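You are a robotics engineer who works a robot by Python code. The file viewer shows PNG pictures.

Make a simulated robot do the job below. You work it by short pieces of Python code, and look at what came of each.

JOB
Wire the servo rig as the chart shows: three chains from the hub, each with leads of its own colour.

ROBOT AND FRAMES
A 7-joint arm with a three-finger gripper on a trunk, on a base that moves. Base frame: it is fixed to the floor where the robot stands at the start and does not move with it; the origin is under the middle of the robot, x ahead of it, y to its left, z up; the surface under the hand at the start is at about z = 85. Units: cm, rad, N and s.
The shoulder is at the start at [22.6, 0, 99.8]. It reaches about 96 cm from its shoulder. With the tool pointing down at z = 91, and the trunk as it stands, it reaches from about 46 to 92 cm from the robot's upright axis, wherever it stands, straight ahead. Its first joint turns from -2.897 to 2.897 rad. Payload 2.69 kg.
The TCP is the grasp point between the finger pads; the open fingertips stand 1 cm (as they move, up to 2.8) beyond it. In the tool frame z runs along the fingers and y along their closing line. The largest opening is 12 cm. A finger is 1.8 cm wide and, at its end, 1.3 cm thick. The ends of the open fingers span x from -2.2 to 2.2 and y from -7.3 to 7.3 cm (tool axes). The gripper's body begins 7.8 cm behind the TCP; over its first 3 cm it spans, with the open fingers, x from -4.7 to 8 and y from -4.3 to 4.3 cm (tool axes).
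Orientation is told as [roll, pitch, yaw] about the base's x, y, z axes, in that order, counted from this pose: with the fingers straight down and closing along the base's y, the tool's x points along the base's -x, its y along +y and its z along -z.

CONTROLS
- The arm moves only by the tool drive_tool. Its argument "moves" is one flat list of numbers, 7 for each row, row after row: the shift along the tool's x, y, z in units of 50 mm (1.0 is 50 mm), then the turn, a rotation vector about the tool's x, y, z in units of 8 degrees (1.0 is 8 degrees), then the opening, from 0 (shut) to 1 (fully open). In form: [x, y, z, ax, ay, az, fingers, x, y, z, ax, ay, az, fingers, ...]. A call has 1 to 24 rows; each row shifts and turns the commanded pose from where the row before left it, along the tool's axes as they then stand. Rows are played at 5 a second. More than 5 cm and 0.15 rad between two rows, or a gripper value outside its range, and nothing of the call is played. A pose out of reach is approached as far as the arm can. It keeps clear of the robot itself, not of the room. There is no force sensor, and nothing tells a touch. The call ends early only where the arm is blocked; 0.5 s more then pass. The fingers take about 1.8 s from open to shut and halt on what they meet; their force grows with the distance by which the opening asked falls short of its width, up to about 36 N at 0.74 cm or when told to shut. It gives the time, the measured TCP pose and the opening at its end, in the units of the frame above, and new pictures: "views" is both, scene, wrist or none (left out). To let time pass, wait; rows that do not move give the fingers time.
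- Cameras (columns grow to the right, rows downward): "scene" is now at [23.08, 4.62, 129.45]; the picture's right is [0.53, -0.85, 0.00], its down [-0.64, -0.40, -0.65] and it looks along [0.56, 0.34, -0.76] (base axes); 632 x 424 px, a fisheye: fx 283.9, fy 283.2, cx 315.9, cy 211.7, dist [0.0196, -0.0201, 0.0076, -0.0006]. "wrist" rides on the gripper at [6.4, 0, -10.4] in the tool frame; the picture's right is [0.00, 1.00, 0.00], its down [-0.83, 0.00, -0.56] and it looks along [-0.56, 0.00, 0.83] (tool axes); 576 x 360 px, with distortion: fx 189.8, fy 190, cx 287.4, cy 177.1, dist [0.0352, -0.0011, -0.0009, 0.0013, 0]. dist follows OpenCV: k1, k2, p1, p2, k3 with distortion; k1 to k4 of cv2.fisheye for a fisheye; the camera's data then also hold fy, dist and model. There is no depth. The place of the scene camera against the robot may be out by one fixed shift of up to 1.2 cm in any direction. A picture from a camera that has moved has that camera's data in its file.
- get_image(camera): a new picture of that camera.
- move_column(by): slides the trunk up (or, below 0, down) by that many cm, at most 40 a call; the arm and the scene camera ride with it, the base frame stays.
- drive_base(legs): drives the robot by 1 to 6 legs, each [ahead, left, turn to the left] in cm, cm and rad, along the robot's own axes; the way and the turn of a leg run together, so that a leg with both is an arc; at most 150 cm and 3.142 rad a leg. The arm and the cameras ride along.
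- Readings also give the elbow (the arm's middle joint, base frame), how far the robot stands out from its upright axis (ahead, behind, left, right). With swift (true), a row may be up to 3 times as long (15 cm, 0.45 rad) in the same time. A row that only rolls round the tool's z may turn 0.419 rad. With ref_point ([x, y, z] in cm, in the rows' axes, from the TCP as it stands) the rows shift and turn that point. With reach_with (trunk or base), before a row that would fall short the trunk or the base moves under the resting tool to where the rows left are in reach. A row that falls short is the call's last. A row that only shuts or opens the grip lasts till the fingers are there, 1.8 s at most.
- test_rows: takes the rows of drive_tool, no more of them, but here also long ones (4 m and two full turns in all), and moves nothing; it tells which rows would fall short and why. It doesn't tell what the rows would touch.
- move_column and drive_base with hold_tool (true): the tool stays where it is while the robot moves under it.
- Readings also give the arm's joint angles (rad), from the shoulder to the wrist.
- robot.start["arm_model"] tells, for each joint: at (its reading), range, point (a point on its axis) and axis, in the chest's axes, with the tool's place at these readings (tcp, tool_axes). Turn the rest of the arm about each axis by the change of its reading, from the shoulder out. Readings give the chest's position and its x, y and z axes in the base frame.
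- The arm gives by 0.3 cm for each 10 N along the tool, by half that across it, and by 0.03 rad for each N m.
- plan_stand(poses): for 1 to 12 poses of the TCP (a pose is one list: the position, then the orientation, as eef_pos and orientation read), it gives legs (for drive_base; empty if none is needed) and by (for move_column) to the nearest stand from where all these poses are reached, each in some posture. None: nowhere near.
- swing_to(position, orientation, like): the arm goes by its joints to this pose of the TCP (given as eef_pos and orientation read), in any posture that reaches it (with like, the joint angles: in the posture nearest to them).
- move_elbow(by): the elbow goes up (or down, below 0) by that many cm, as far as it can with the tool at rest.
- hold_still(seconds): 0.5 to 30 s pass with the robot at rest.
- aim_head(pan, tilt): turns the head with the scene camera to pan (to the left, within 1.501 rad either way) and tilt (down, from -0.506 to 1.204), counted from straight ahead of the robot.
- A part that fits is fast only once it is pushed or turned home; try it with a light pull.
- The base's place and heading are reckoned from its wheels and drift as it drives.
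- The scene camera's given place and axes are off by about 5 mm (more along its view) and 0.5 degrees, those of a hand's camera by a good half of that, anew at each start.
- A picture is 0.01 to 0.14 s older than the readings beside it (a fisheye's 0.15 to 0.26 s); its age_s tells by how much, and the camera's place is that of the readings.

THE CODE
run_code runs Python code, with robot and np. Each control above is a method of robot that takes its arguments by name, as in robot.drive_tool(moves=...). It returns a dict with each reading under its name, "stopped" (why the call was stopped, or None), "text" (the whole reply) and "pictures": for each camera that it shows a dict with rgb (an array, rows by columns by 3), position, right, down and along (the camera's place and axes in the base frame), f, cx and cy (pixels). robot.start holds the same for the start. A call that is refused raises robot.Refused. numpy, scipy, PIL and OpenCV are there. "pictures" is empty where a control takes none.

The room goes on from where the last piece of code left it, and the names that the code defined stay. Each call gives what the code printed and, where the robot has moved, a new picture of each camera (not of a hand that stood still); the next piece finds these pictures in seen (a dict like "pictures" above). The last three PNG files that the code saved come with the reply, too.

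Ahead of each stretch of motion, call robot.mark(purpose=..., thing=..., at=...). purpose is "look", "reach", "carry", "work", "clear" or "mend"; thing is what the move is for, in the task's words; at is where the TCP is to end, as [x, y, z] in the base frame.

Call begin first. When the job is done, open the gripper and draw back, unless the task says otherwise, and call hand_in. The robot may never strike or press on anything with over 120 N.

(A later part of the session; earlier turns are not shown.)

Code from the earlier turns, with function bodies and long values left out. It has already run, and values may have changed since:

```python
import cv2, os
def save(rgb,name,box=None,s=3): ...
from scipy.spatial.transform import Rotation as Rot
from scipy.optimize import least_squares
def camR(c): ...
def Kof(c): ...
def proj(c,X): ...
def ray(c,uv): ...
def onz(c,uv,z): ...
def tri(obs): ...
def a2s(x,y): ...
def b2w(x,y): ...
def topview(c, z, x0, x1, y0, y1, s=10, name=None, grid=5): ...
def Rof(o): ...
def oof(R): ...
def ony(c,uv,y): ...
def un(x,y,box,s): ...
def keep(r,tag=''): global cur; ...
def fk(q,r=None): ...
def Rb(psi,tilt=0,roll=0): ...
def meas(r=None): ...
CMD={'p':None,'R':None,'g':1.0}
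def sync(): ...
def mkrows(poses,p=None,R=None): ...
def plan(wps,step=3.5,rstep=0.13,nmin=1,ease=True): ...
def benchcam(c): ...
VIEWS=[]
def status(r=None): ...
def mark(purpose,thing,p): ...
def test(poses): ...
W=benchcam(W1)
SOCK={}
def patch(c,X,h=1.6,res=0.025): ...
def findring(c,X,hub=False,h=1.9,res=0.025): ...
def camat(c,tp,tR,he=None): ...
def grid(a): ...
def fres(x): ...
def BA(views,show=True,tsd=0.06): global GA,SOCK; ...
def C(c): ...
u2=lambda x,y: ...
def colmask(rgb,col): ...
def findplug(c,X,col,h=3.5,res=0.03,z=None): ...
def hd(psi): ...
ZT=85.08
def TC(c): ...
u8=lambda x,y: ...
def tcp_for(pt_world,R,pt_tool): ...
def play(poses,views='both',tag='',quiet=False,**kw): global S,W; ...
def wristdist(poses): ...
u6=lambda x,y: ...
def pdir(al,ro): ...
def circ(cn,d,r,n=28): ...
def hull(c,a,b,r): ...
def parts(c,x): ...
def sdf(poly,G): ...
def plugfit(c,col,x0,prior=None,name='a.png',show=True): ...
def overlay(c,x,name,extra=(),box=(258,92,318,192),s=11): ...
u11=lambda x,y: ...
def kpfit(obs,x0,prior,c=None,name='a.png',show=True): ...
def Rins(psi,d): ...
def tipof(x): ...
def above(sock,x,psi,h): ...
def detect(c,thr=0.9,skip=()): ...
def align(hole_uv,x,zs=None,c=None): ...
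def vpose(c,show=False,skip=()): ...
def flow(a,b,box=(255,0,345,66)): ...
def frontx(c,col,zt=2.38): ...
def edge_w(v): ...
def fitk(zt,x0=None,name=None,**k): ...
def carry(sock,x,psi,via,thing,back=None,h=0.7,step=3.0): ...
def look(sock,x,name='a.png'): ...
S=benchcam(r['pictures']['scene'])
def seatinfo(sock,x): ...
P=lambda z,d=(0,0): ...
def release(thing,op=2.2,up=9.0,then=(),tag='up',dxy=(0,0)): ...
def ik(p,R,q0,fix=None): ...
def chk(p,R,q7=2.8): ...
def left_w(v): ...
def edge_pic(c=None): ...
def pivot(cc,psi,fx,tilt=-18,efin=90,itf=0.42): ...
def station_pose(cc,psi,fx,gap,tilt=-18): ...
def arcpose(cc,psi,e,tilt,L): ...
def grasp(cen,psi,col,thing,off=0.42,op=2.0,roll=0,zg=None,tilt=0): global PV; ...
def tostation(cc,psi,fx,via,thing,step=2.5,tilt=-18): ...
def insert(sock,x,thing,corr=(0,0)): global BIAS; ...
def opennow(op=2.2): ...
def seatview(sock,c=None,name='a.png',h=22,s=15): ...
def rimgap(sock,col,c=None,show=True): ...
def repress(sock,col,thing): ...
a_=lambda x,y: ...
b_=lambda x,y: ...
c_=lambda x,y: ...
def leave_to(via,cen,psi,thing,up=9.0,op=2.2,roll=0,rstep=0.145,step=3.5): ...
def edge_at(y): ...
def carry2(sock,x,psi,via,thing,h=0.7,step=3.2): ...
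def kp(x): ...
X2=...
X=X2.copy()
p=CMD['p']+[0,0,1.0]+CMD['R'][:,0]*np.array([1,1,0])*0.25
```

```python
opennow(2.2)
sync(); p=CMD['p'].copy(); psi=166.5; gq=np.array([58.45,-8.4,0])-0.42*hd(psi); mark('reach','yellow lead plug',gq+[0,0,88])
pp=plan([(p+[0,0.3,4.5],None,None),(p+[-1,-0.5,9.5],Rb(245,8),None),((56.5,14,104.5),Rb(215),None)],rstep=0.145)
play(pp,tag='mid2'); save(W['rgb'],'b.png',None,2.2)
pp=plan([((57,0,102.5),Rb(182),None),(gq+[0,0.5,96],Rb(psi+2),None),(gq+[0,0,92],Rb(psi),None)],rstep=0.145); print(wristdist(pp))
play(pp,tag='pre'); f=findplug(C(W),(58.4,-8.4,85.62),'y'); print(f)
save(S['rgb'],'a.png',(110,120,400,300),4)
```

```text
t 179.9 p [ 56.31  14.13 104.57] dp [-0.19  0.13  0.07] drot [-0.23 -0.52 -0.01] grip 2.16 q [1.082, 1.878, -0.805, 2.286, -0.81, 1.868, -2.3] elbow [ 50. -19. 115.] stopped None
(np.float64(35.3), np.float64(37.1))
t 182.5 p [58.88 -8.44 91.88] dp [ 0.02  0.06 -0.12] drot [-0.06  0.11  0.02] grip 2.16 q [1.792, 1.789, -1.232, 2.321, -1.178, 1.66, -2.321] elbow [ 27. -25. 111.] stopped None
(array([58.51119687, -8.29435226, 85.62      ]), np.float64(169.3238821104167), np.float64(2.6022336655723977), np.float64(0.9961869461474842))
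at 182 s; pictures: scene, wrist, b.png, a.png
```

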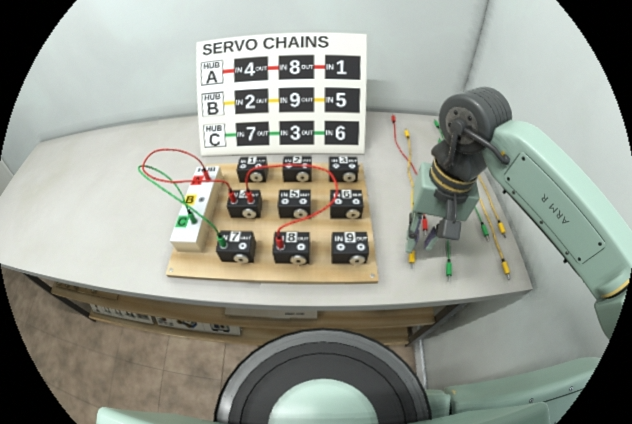

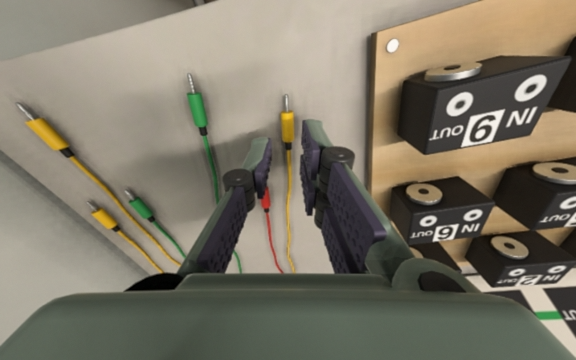

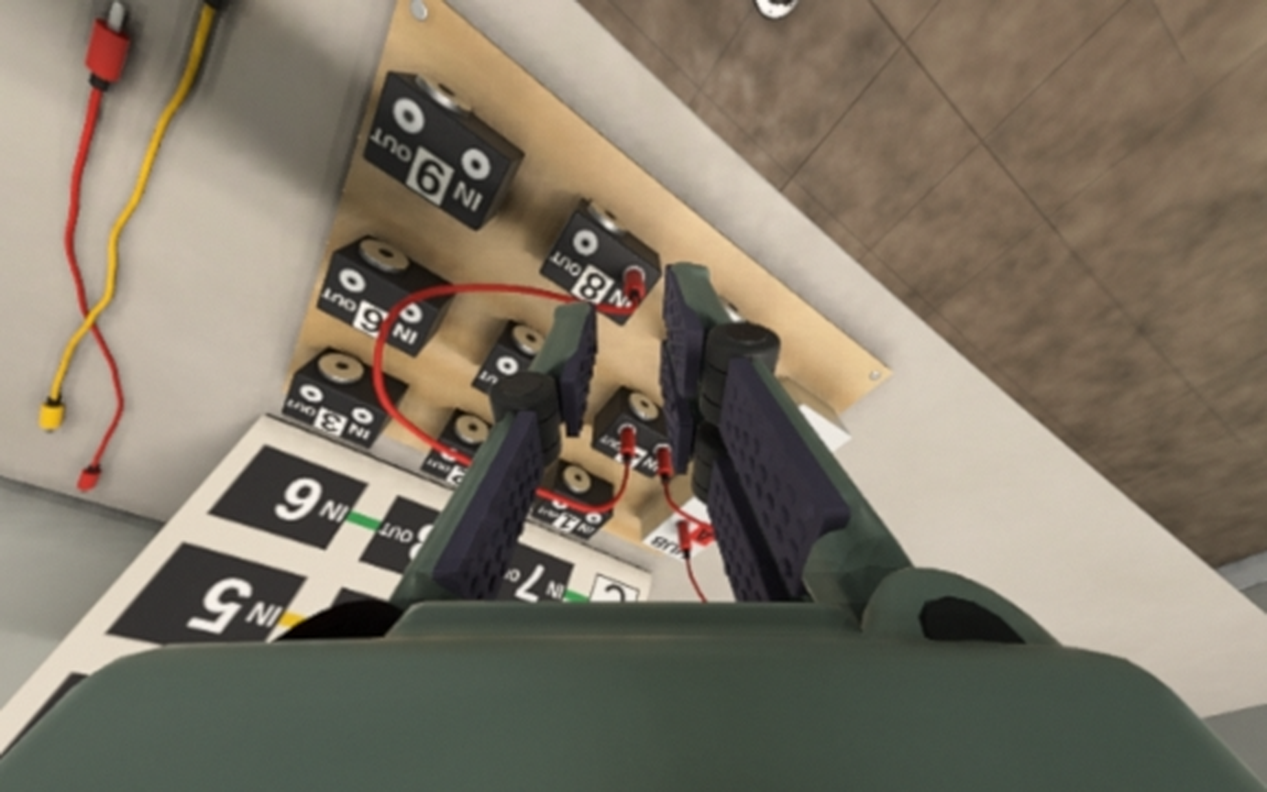

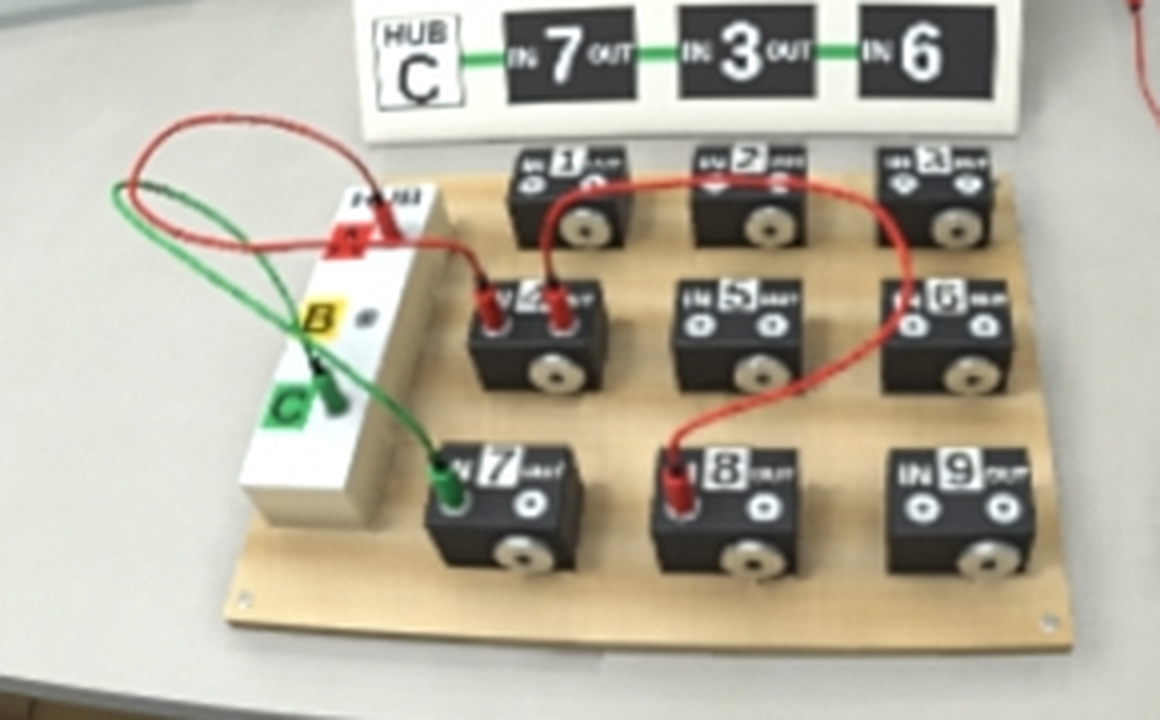

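```python
def scenefix(c):
    """refine the scene camera from the socket rings"""
    ob={}
    for k,Xs in SOCK.items():
        Y,uv,s=findring(c,Xs,len(k)==1,h=1.7)
        if s>0.85: ob[k]=uv
    def mk(d):
        c2=dict(c); R=Rot.from_rotvec(d[3:]).as_matrix()@camR(c); c2['position']=c['position']+d[:3]; c2['right'],c2['down'],c2['along']=R.T; return c2
    if len(ob)<3: return c
    s=least_squares(lambda d:np.r_[d[:3]/0.7,d[3:]/0.009,((proj(mk(d),[SOCK[k] for k in ob])-np.array(list(ob.values())))/0.25).ravel()],np.zeros(6),loss='soft_l1')
    return mk(s.x)
def carve(cams,col,box,res=0.25,dil=1):
    g=np.stack(np.meshgrid(*[np.arange(a,b,res) for a,b in box],indexing='ij'),-1).reshape(-1,3)
    for c in cams:
        m=(colmask(c['rgb'],col)>0.35).astype(np.uint8); m=cv2.dilate(m,np.ones((2*dil+1,)*2,np.uint8))
        uv=np.round(proj(c,g)).astype(int); ok=(uv[:,0]>=0)&(uv[:,0]<m.shape[1])&(uv[:,1]>=0)&(uv[:,1]<m.shape[0]); g=g[ok];uv=uv[ok]; g=g[m[uv[:,1],uv[:,0]]>0]
    return g
def show3(g,cell=2.0):
    k=np.floor(g/cell).astype(int); u,inv,cnt=np.unique(k,axis=0,return_inverse=True,return_counts=True)
    out=[g[inv.ravel()==i].mean(0).round(1).tolist() for i in range(len(u)) if cnt[i]>=4]; print(sorted(out,key=lambda a:a[1]))
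Sf=scenefix(S); vm=[v for v in VIEWS if v['tag']=='mid2'][0]
show3(carve([Sf,C(vm)],'r',[(55,76),(2,24),(93,104)]))
fx=grasp((58.51,-8.29),169,'y','yellow lead plug')
```

```text
[[68.9, 5.6, 93.4], [70.7, 5.6, 93.3], [67.2, 5.7, 93.4], [66.9, 5.7, 94.7], [68.9, 5.7, 94.5], [70.2, 5.7, 94.2], [65.6, 5.8, 95.1], [65.4, 5.8, 96.1], [66.7, 6.0, 93.6], [69.2, 6.0, 93.6], [66.9, 6.1, 95.0], [64.8, 6.3, 94.9], [64.9, 6.3, 96.8], [71.1, 6.4, 93.4], [69.0, 6.5, 95.1], [67.0, 6.6, 96.9], [62.9, 6.8, 98.8], [64.6, 6.8, 93.4], [62.8, 6.9, 96.8], [70.8, 6.9, 94.7], [65.0, 7.0, 98.9], [72.7, 7.0, 93.3], [61.4, 7.1, 100.6], [68.7, 7.1, 96.7], [63.1, 7.2, 95.0], [72.2, 7.2, 94.2], [66.7, 7.3, 98.6], [61.0, 7.4, 98.7], [63.0, 7.4, 101.0], [70.2, 7.4, 96.2], [61.5, 7.5, 97.0], [63.6, 7.5, 93.6], [64.6, 7.5, 100.4], [68.1, 7.5, 98.1], [61.7, 7.7, 95.7], [61.2, 7.7, 102.8], [62.6, 7.7, 102.2], [66.1, 7.7, 100.1], [63.6, 8.0, 101.6], [62.0, 8.1, 96.2], [60.2, 8.2, 98.4], [61.5, 8.2, 103.6], [62.3, 8.3, 94.7], [65.1, 8.7, 101.1], [67.1, 8.7, 99.2], [69.2, 8.7, 97.2], [71.3, 8.7, 95.3], [60.8, 8.8, 96.7], [62.6, 8.8, 93.4], [63.0, 8.8, 103.0], [73.3, 8.8, 93.5], [66.3, 9.0, 100.3], [68.4, 9.0, 98.4], [70.5, 9.0, 96.4], [72.6, 9.0, 94.4], [59.5, 9.1, 98.4], [61.3, 9.1, 95.1], [64.3, 9.1, 102.2], [74.2, 9.1, 93.2], [59.7, 9.6, 97.5], [61.8, 9.6, 93.6], [60.1, 10.3, 96.3], [58.7, 10.6, 98.3], [67.4, 10.7, 99.5], [71.5, 10.7, 95.5], [73.5, 10.7, 93.6], [60.5, 10.8, 94.9], [63.3, 10.8, 103.4], [65.4, 10.8, 101.4], [69.5, 10.8, 97.5], [68.6, 10.8, 98.6], [70.7, 10.8, 96.7], [72.8, 10.8, 94.7], [59.3, 10.9, 96.9], [61.2, 10.9, 93.5], [64.5, 10.9, 102.4], [66.6, 10.9, 100.5], [74.5, 10.9, 93.3], [72.1, 11.0, 96.1], [74.2, 11.0, 94.1], [59.7, 11.4, 95.5], [63.5, 12.0, 103.5], [65.5, 12.1, 101.5], [64.6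, 12.1, 102.4], [67.5, 12.2, 99.5], [66.6, 12.2, 100.6], [68.7, 12.3, 98.7], [58.1, 12.4, 98.0], [60.1, 12.4, 94.4], [69.6, 12.4, 97.5], [71.6, 12.5, 95.6], [70.8, 12.5, 96.7], [72.0, 12.5, 96.0], [58.7, 12.6, 96.7], [60.5, 12.6, 93.5], [72.9, 12.6, 94.8], [59.4, 12.7, 95.2], [73.6, 12.7, 93.6], [74.6, 12.8, 93.3], [74.1, 12.8, 94.1], [55.3, 13.5, 100.5], [56.3, 13.6, 99.0], [55.6, 13.7, 99.5], [57.7, 13.7, 97.6], [55.4, 14.0, 100.1], [55.6, 14.2, 99.2], [56.3, 14.3, 98.5], [58.2, 14.3, 96.3], [60.0, 14.7, 93.2], [56.9, 14.8, 96.9], [58.7, 14.8, 94.8], [57.2, 15.2, 94.9], [63.3, 15.2, 103.4], [57.3, 15.3, 93.4], [59.0, 15.3, 93.4], [64.5, 15.4, 102.4], [65.4, 15.5, 101.5], [66.5, 15.7, 100.6], [57.6, 16.0, 93.3], [58.5, 16.0, 93.3], [58.2, 16.0, 94.1], [65.4, 16.9, 101.4], [64.5, 16.9, 102.4], [67.4, 16.9, 99.5], [66.6, 16.9, 100.5], [63.2, 17.0, 103.3], [68.6, 17.0, 98.6], [69.5, 17.2, 97.5], [70.6, 17.4, 96.8], [71.6, 17.6, 95.6], [72.6, 17.6, 95.0], [63.5, 18.2, 102.5], [64.3, 18.2, 102.2], [59.7, 18.6, 102.2], [72.0, 18.6, 96.0], [66.5, 18.7, 100.4], [65.1, 18.8, 101.0], [68.6, 18.8, 98.5], [70.7, 18.8, 96.6], [69.4, 18.9, 97.5], [71.5, 18.9, 95.5], [72.8, 18.9, 94.7], [67.2, 19.0, 99.4], [73.5, 19.0, 93.6], [74.5, 19.0, 93.3], [74.2, 19.0, 94.0], [60.9, 19.3, 102.9], [61.1, 19.4, 101.0], [62.2, 19.6, 100.6], [61.6, 19.7, 99.6], [62.1, 19.7, 99.5], [63.6, 19.8, 97.0], [61.6, 20.0, 100.6], [66.3, 20.0, 100.1], [61.6, 20.1, 99.5], [61.7, 20.1, 102.3], [62.0, 20.1, 102.2], [62.4, 20.2, 100.9], [65.5, 20.2, 99.0], [62.6, 20.4, 98.9], [64.8, 20.4, 96.5], [67.0, 20.4, 98.7], [68.4, 20.5, 98.3], [74.0, 20.5, 94.0], [65.2, 20.6, 94.9], [63.5, 20.7, 97.3], [70.6, 20.8, 96.4], [72.7, 20.8, 94.6], [74.4, 20.8, 93.3], [65.6, 20.9, 93.5], [73.5, 20.9, 93.5], [67.0, 21.1, 97.0], [68.9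, 21.1, 97.0], [71.2, 21.1, 95.4], [66.8, 21.3, 93.4], [66.7, 21.3, 94.7], [68.1, 21.6, 93.1], [68.8, 21.7, 95.2], [68.9, 22.1, 96.3], [70.3, 22.1, 96.1], [67.3, 22.2, 93.3], [67.3, 22.3, 94.7], [72.5, 22.3, 94.3], [69.0, 22.4, 94.9], [74.2, 22.4, 93.2], [68.8, 22.5, 93.4], [70.9, 22.5, 94.8], [73.0, 22.8, 93.4], [70.9, 23.0, 93.4], [64.9, 23.5, 96.4], [63.0, 23.6, 101.2], [65.2, 23.6, 94.9], [65.6, 23.8, 93.6]]
t 183.5 p [58.73 -8.23 88.1 ] dp [-0.19  0.14  0.13] drot [-0.06 -0.17  0.05] grip 2.16 q [1.791, 1.737, -1.321, 2.368, -1.278, 1.62, -2.342] elbow [ 27. -26. 109.] stopped None
t 184.8 p [59.04 -8.46 87.93] dp [-0.01  0.01  0.05] drot [-0.06 -0.17  0.05] grip 1.09 q [1.789, 1.735, -1.328, 2.363, -1.285, 1.618, -2.347] elbow [ 27. -26. 108.] stopped None
front x 1.94 TCP z 87.93
at 185 s; pictures: scene, wrist, a.png
```

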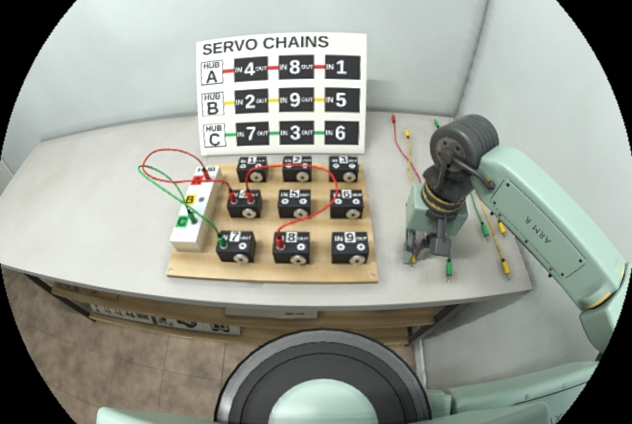

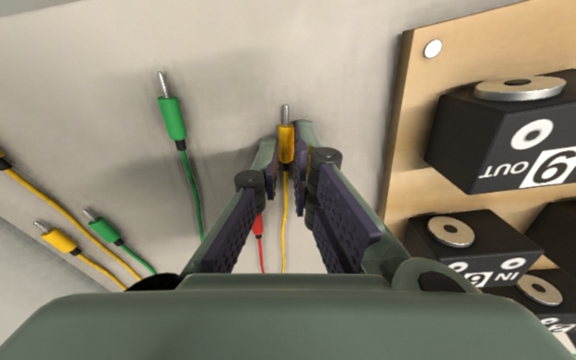

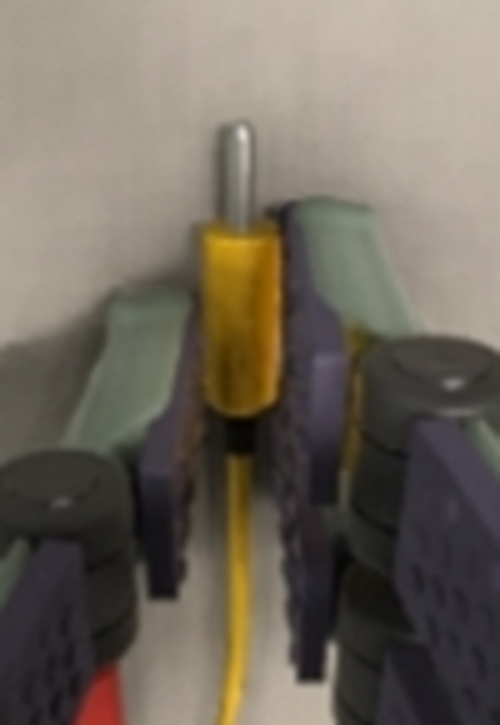

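```python
fx=1.95
cc=np.array([63.6,-1.22-0.2,ZT+0.45])
tostation(cc,90,fx,[((59.6,-8,89.5),160),((62,-6,90.2),120,-8)],'yellow lead plug')
```

```text
14 (np.float64(33.3), np.float64(34.7))
t 188.1 p [63.56 -4.26 88.74] dp [-0.08  0.01  0.02] drot [ 0.1   0.12 -0.05] grip 1.09 q [1.449, 1.944, -1.408, 2.363, -1.382, 1.667, -0.649] elbow [ 39. -23. 116.] stopped None
tip centre [63.51 -1.95 85.56] [63.6  -1.42 85.53] edge in picture [63.51 -1.17 86.15]
at 188 s; pictures: scene, wrist, b.png
```

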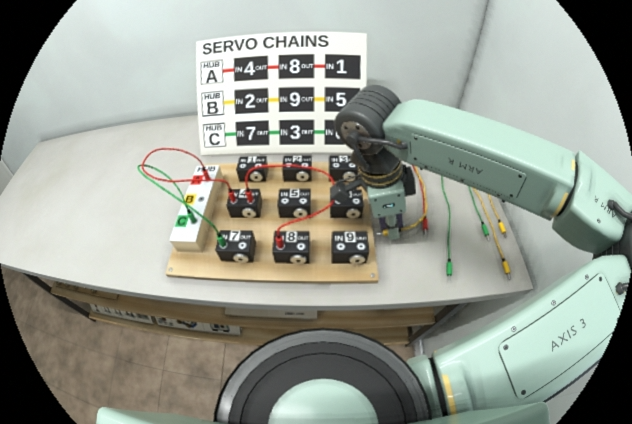

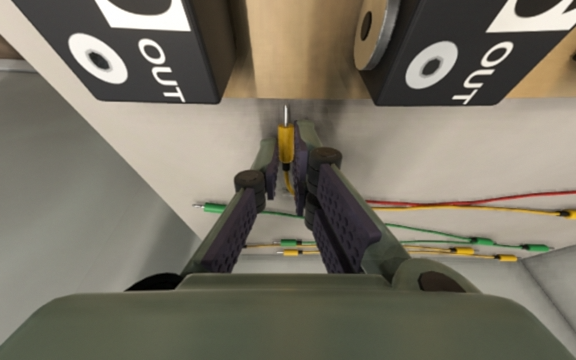

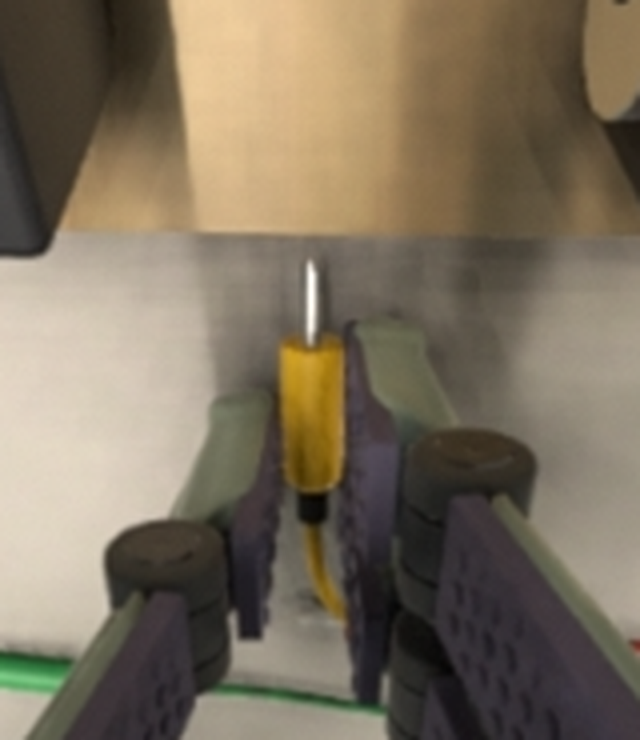

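```python
e=edge_at(234); print(e)
cc=np.array([63.55,e[1]-0.2,ZT+0.44])
zt=pivot(cc,90,fx,itf=0.38)
overlay(W,[-.05,0,4.15,7,1],'a.png')
```

```text
[63.52046292 -1.1649237  86.15      ]
t 190.4 p [63.51 -1.29 90.76] dp [-0.04  0.07  0.04] drot [-0.11 -0.29  0.07] grip 1.09 q [1.527, 1.817, -1.283, 2.304, -1.204, 1.616, -0.747] elbow [ 36. -25. 112.] stopped None
tip z in tool 5.65 tip x -0.07
at 190 s; pictures: scene, wrist, a.png
```

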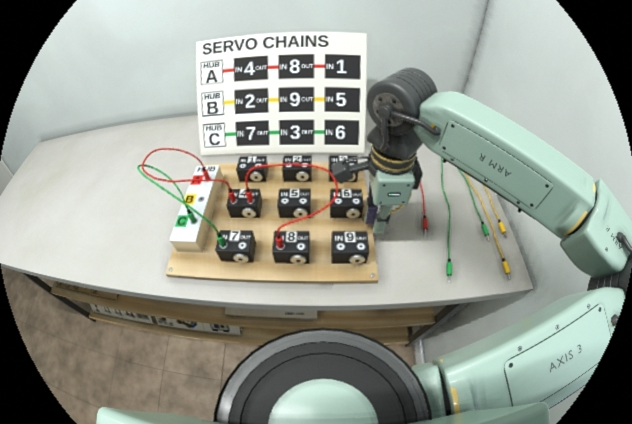

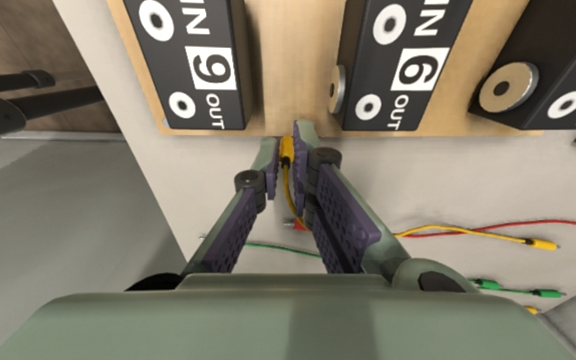

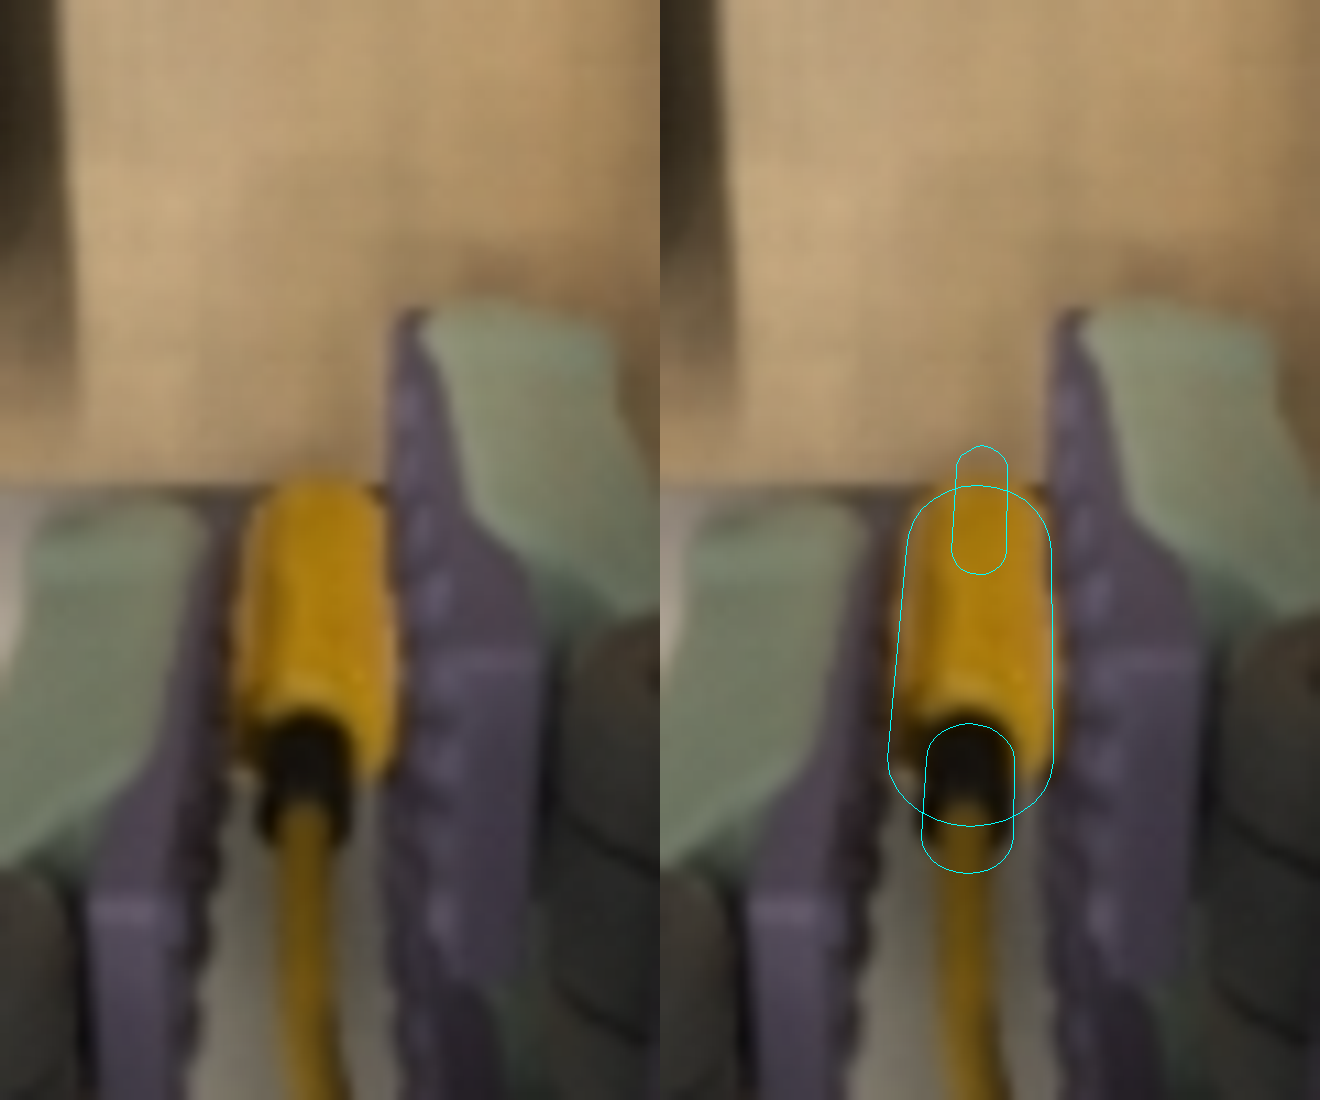

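```python
X=fitk(5.65,[0,0,4.2,6,1],front=(318,473),rbase=(306,712),rend=(304,855))
carry('9out',X,90,[((62,-1.3,97.2),90)],'yellow lead plug to OUT of servo 9',step=2.2)
save(S['rgb'],'b.png',(240,100,500,290),4)
```

```text
front [-0.01 -0.01  4.27] alpha,rho [7.  1.2] sd [0.04 0.03 0.08 0.88 0.6 ] tip [0.16 0.02 5.66] rear [-0.33 -0.06  1.69] res [-0.1  0.1  0.3 -0.7 -0.2  0.6  0.1]
(np.float64(32.6), np.float64(37.4)) 9
t 192.6 p [57.99  2.69 96.26] dp [-0.09  0.02 -0.17] drot [-0.05 -0.07  0.03] grip 1.09 q [1.484, 1.916, -1.058, 2.405, -1.009, 1.747, -0.541] elbow [ 38. -24. 115.] stopped None
pre9out 4 [ 0.092  0.04  -0.005] [ 0.0001 -0.0006 -0.0009] cost 1.8
predicted hole at [322. 422.]
at 193 s; pictures: scene, wrist, a.png, b.png
```

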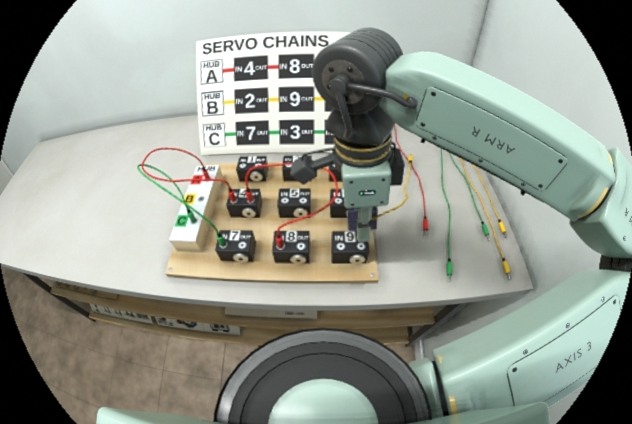

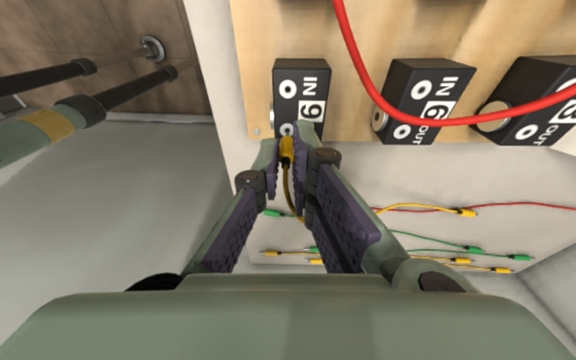

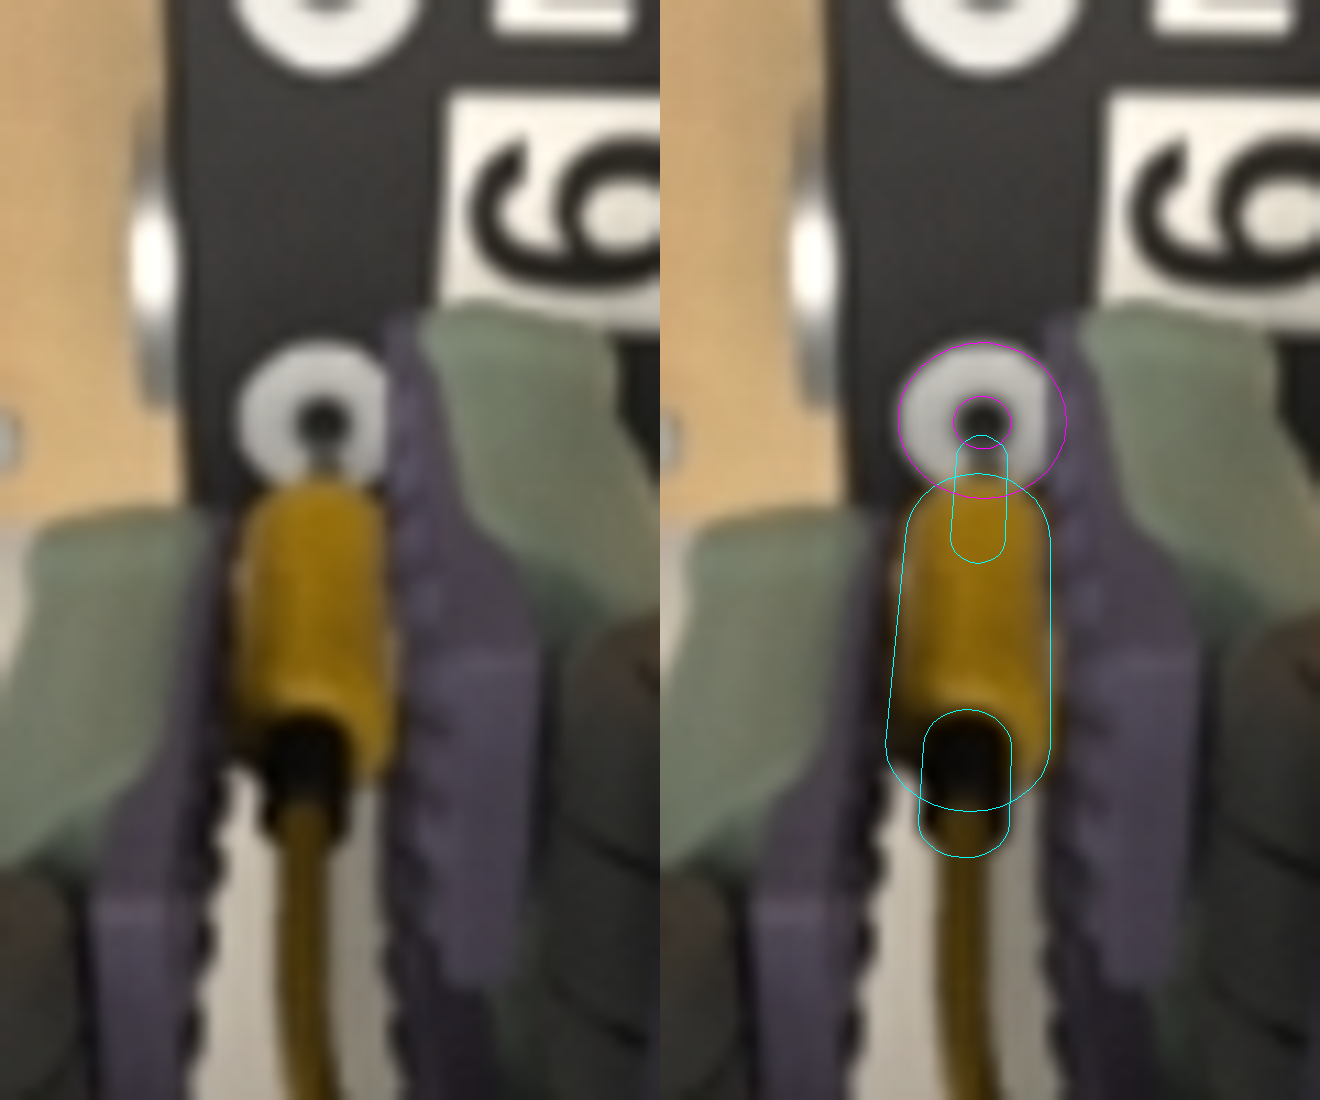

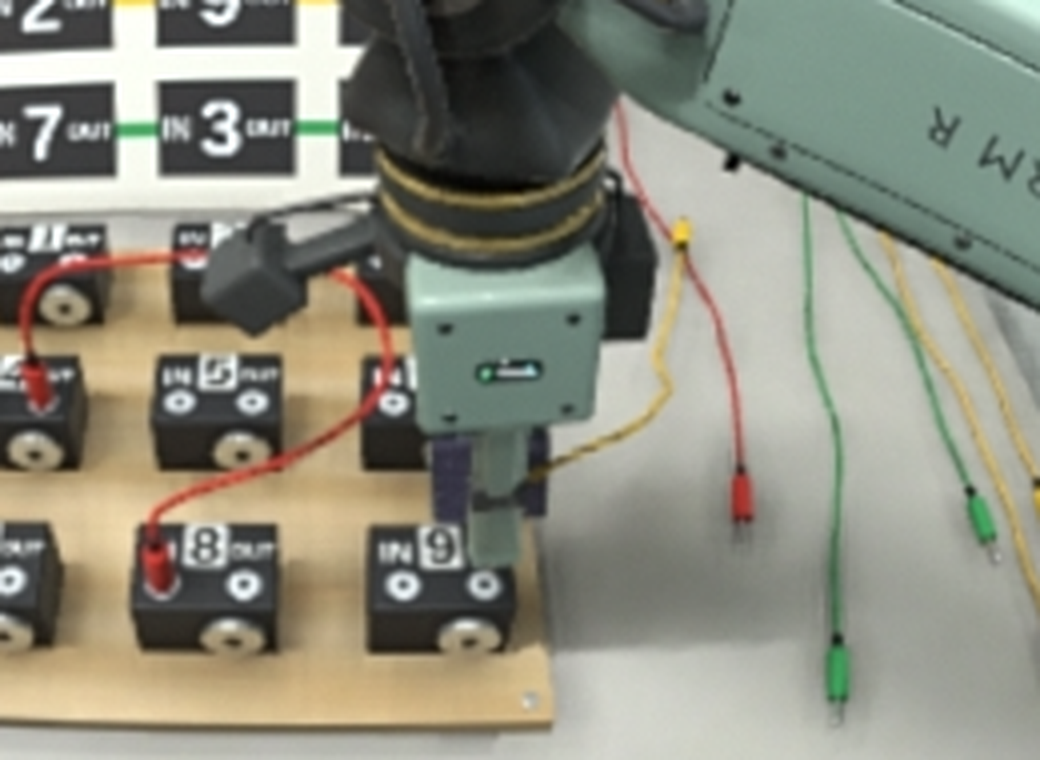

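```python
X=fitk(5.65,X,front=(318,477),rbase=(306,712),rend=(304,855))
insert('9out',X,'yellow lead plug into OUT of servo 9'); rimgap('9out','y')
print(findplug(C(W),onz(C(W),[466,212],85.7)[0],'y',h=5))
save(W['rgb'],'b.png',(380,180,560,250),6)
```

```text
front [-0.04 -0.01  4.27] alpha,rho [6.3 1.2] sd [0.04 0.03 0.08 0.87 0.6 ] tip [0.11 0.02 5.66] rear [-0.33 -0.06  1.69] res [-0.1  0.1  0.3 -0.6 -0.2  0.6  0.1]
move [-0.01 -0.01 -0.54] lean [ 0.1 -0.8]
tip rel [ 0.03  0.01 -0.61] lag 0.09
t 194.8 p [57.98  2.76 94.4 ] dp [-0.08  0.11  0.71] drot [-0.09  0.04  0.14] grip 1.09 q [1.478, 1.895, -1.11, 2.433, -1.058, 1.719, -0.531] elbow [ 38. -24. 115.] stopped None
tip rel [ 0.04 -0.   -1.35] G [ 45  43  42  76 130 118  95  92  93  93  95  97  98 100]
press N 29
in2 2 [ 0.121 -0.057 -0.027] [-0.0002  0.     -0.0002] cost 1.7
predicted hole at [313. 541.]
rise at pull 0.014 0.01
9out pull rim height 0.12 lo,hi 2 102
(array([ 85.64198052, -13.83071272,  85.7       ]), np.float64(156.20180230648953), np.float64(2.9234107098490454), np.float64(1.2136290977548139))
at 195 s; pictures: scene, wrist, a.png, b.png
```

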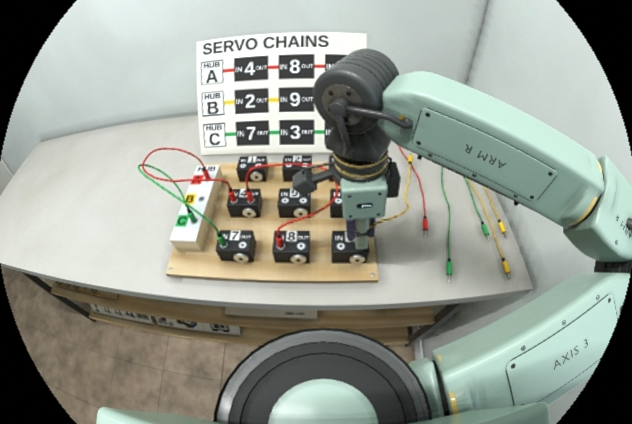

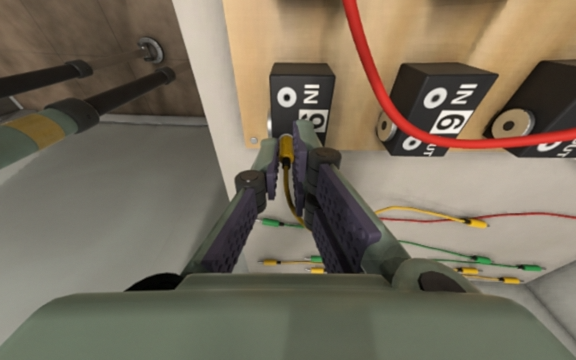

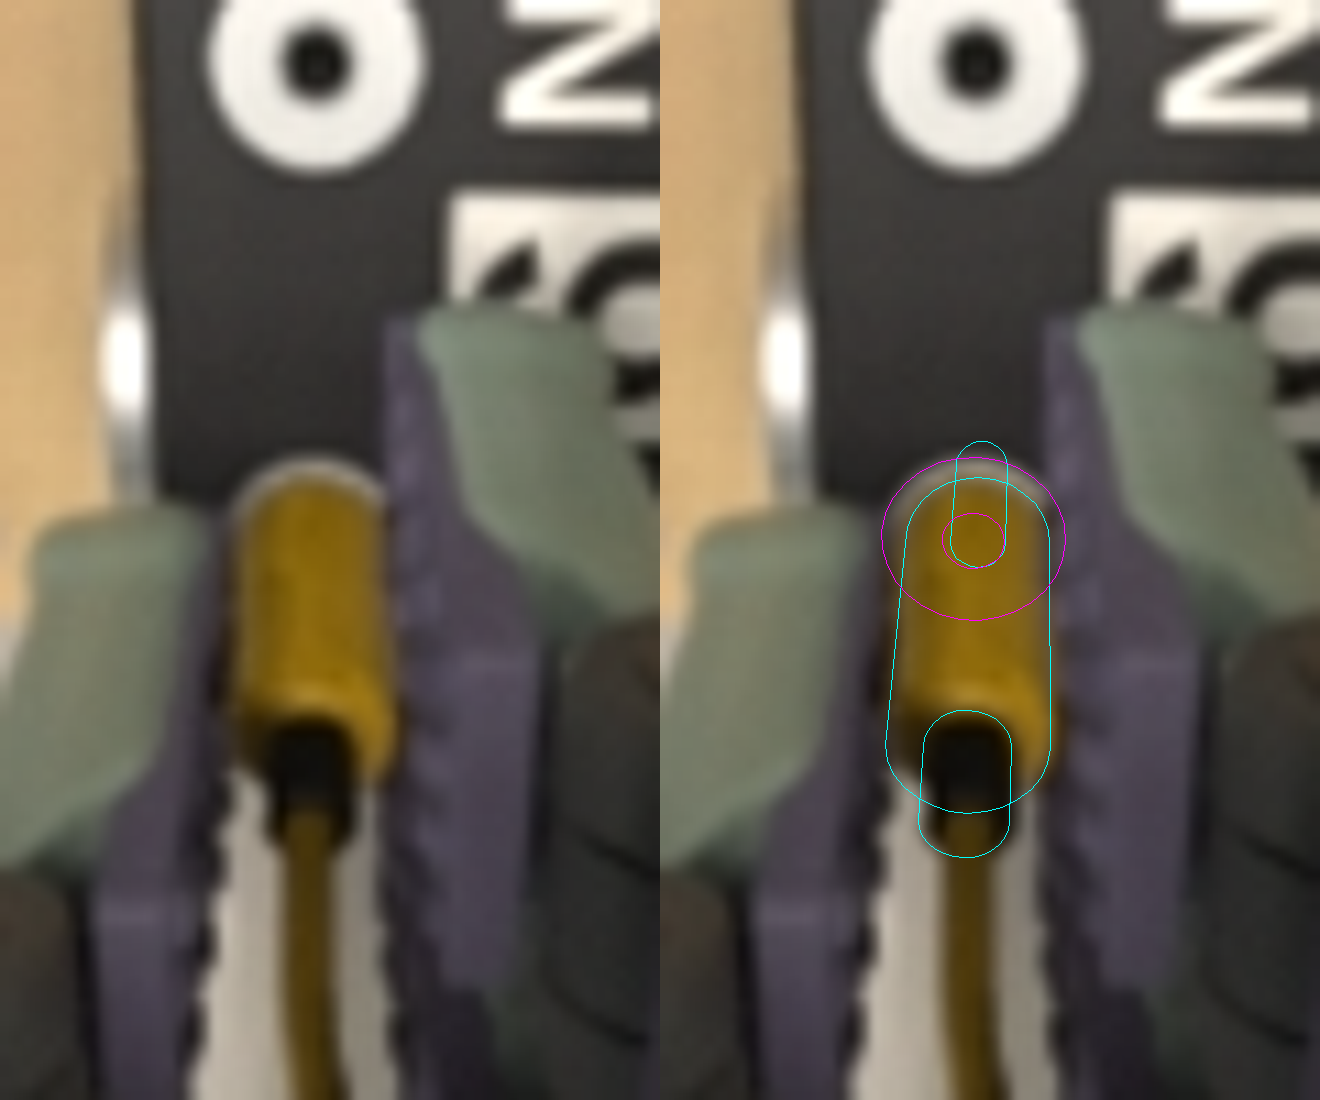

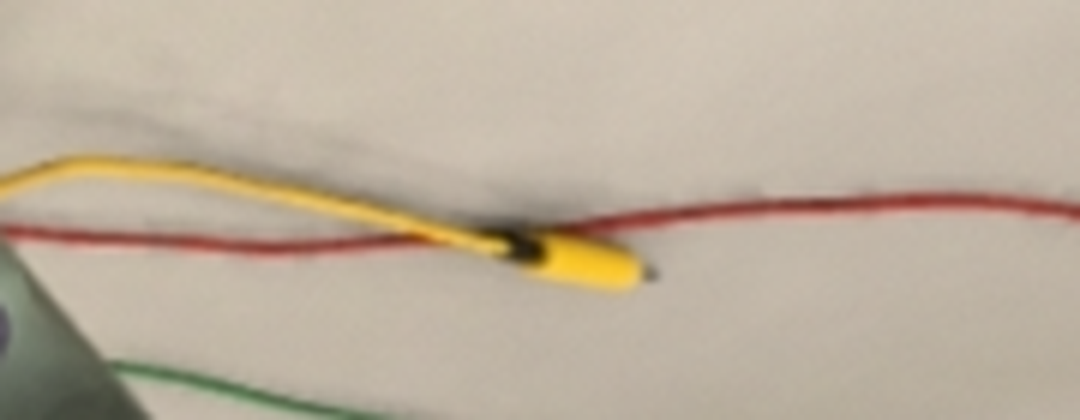

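```python
leave_to([((58.5,1.8,103),82),((72,-6,101),15)],(85.6,-13.8),-24,'other plug of the yellow lead')
f=findplug(C(W),(85.6,-13.8,85.65),'y'); print(f)
```

```text
22 (np.float64(32.4), np.float64(60.7))
t 200.7 p [ 85.4  -13.62  92.06] dp [0.19 0.01 0.06] drot [-0.29  0.06 -0.13] grip 2.25 q [1.115, 1.892, -1.588, 1.382, -1.257, 1.616, 0.688] elbow [ 50. -20. 113.] stopped None
(array([ 85.4306904 , -13.67587616,  85.65      ]), np.float64(163.95287245992827), np.float64(2.6877099669704467), np.float64(1.0537692725979144))
at 201 s; pictures: scene, wrist, a.png
```

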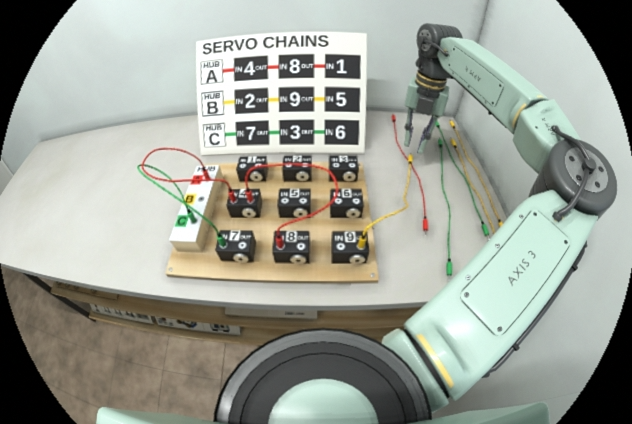

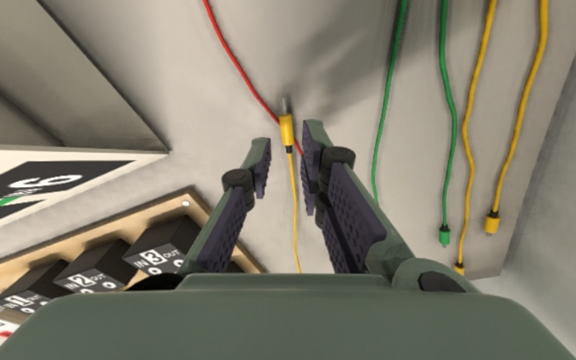

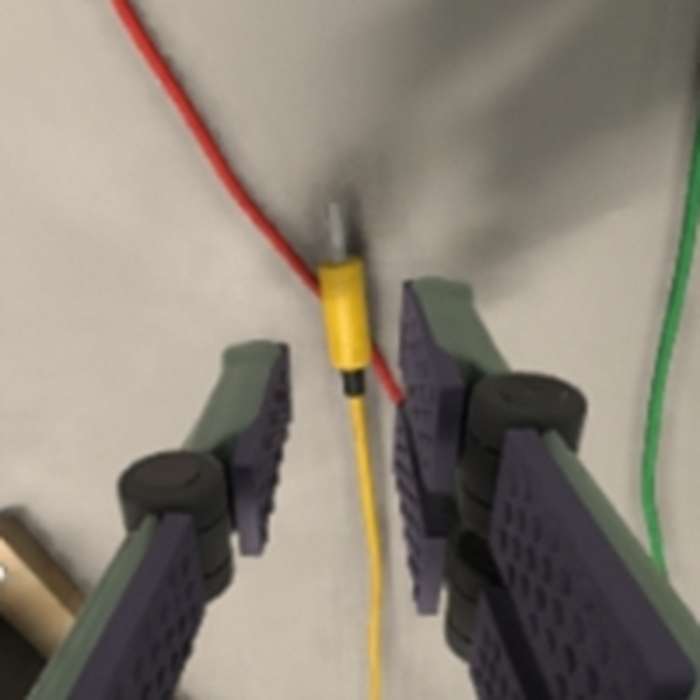

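```python
import inspect
save(W['rgb'],'a.png',None,2); save(S['rgb'],'b.png',None,2); save(W['rgb'],'c.png',(208,60,368,260),5)
print(meas())
```

```text
(array([ 85.40245152, -13.62282917,  92.06      ]), array([[ 0.91449604, -0.40459332, -0.00110848],
       [-0.4045936 , -0.91448305, -0.00497705],
       [ 0.001     ,  0.00499998, -0.999987  ]]))
at 201 s; pictures: a.png, b.png, c.png
```

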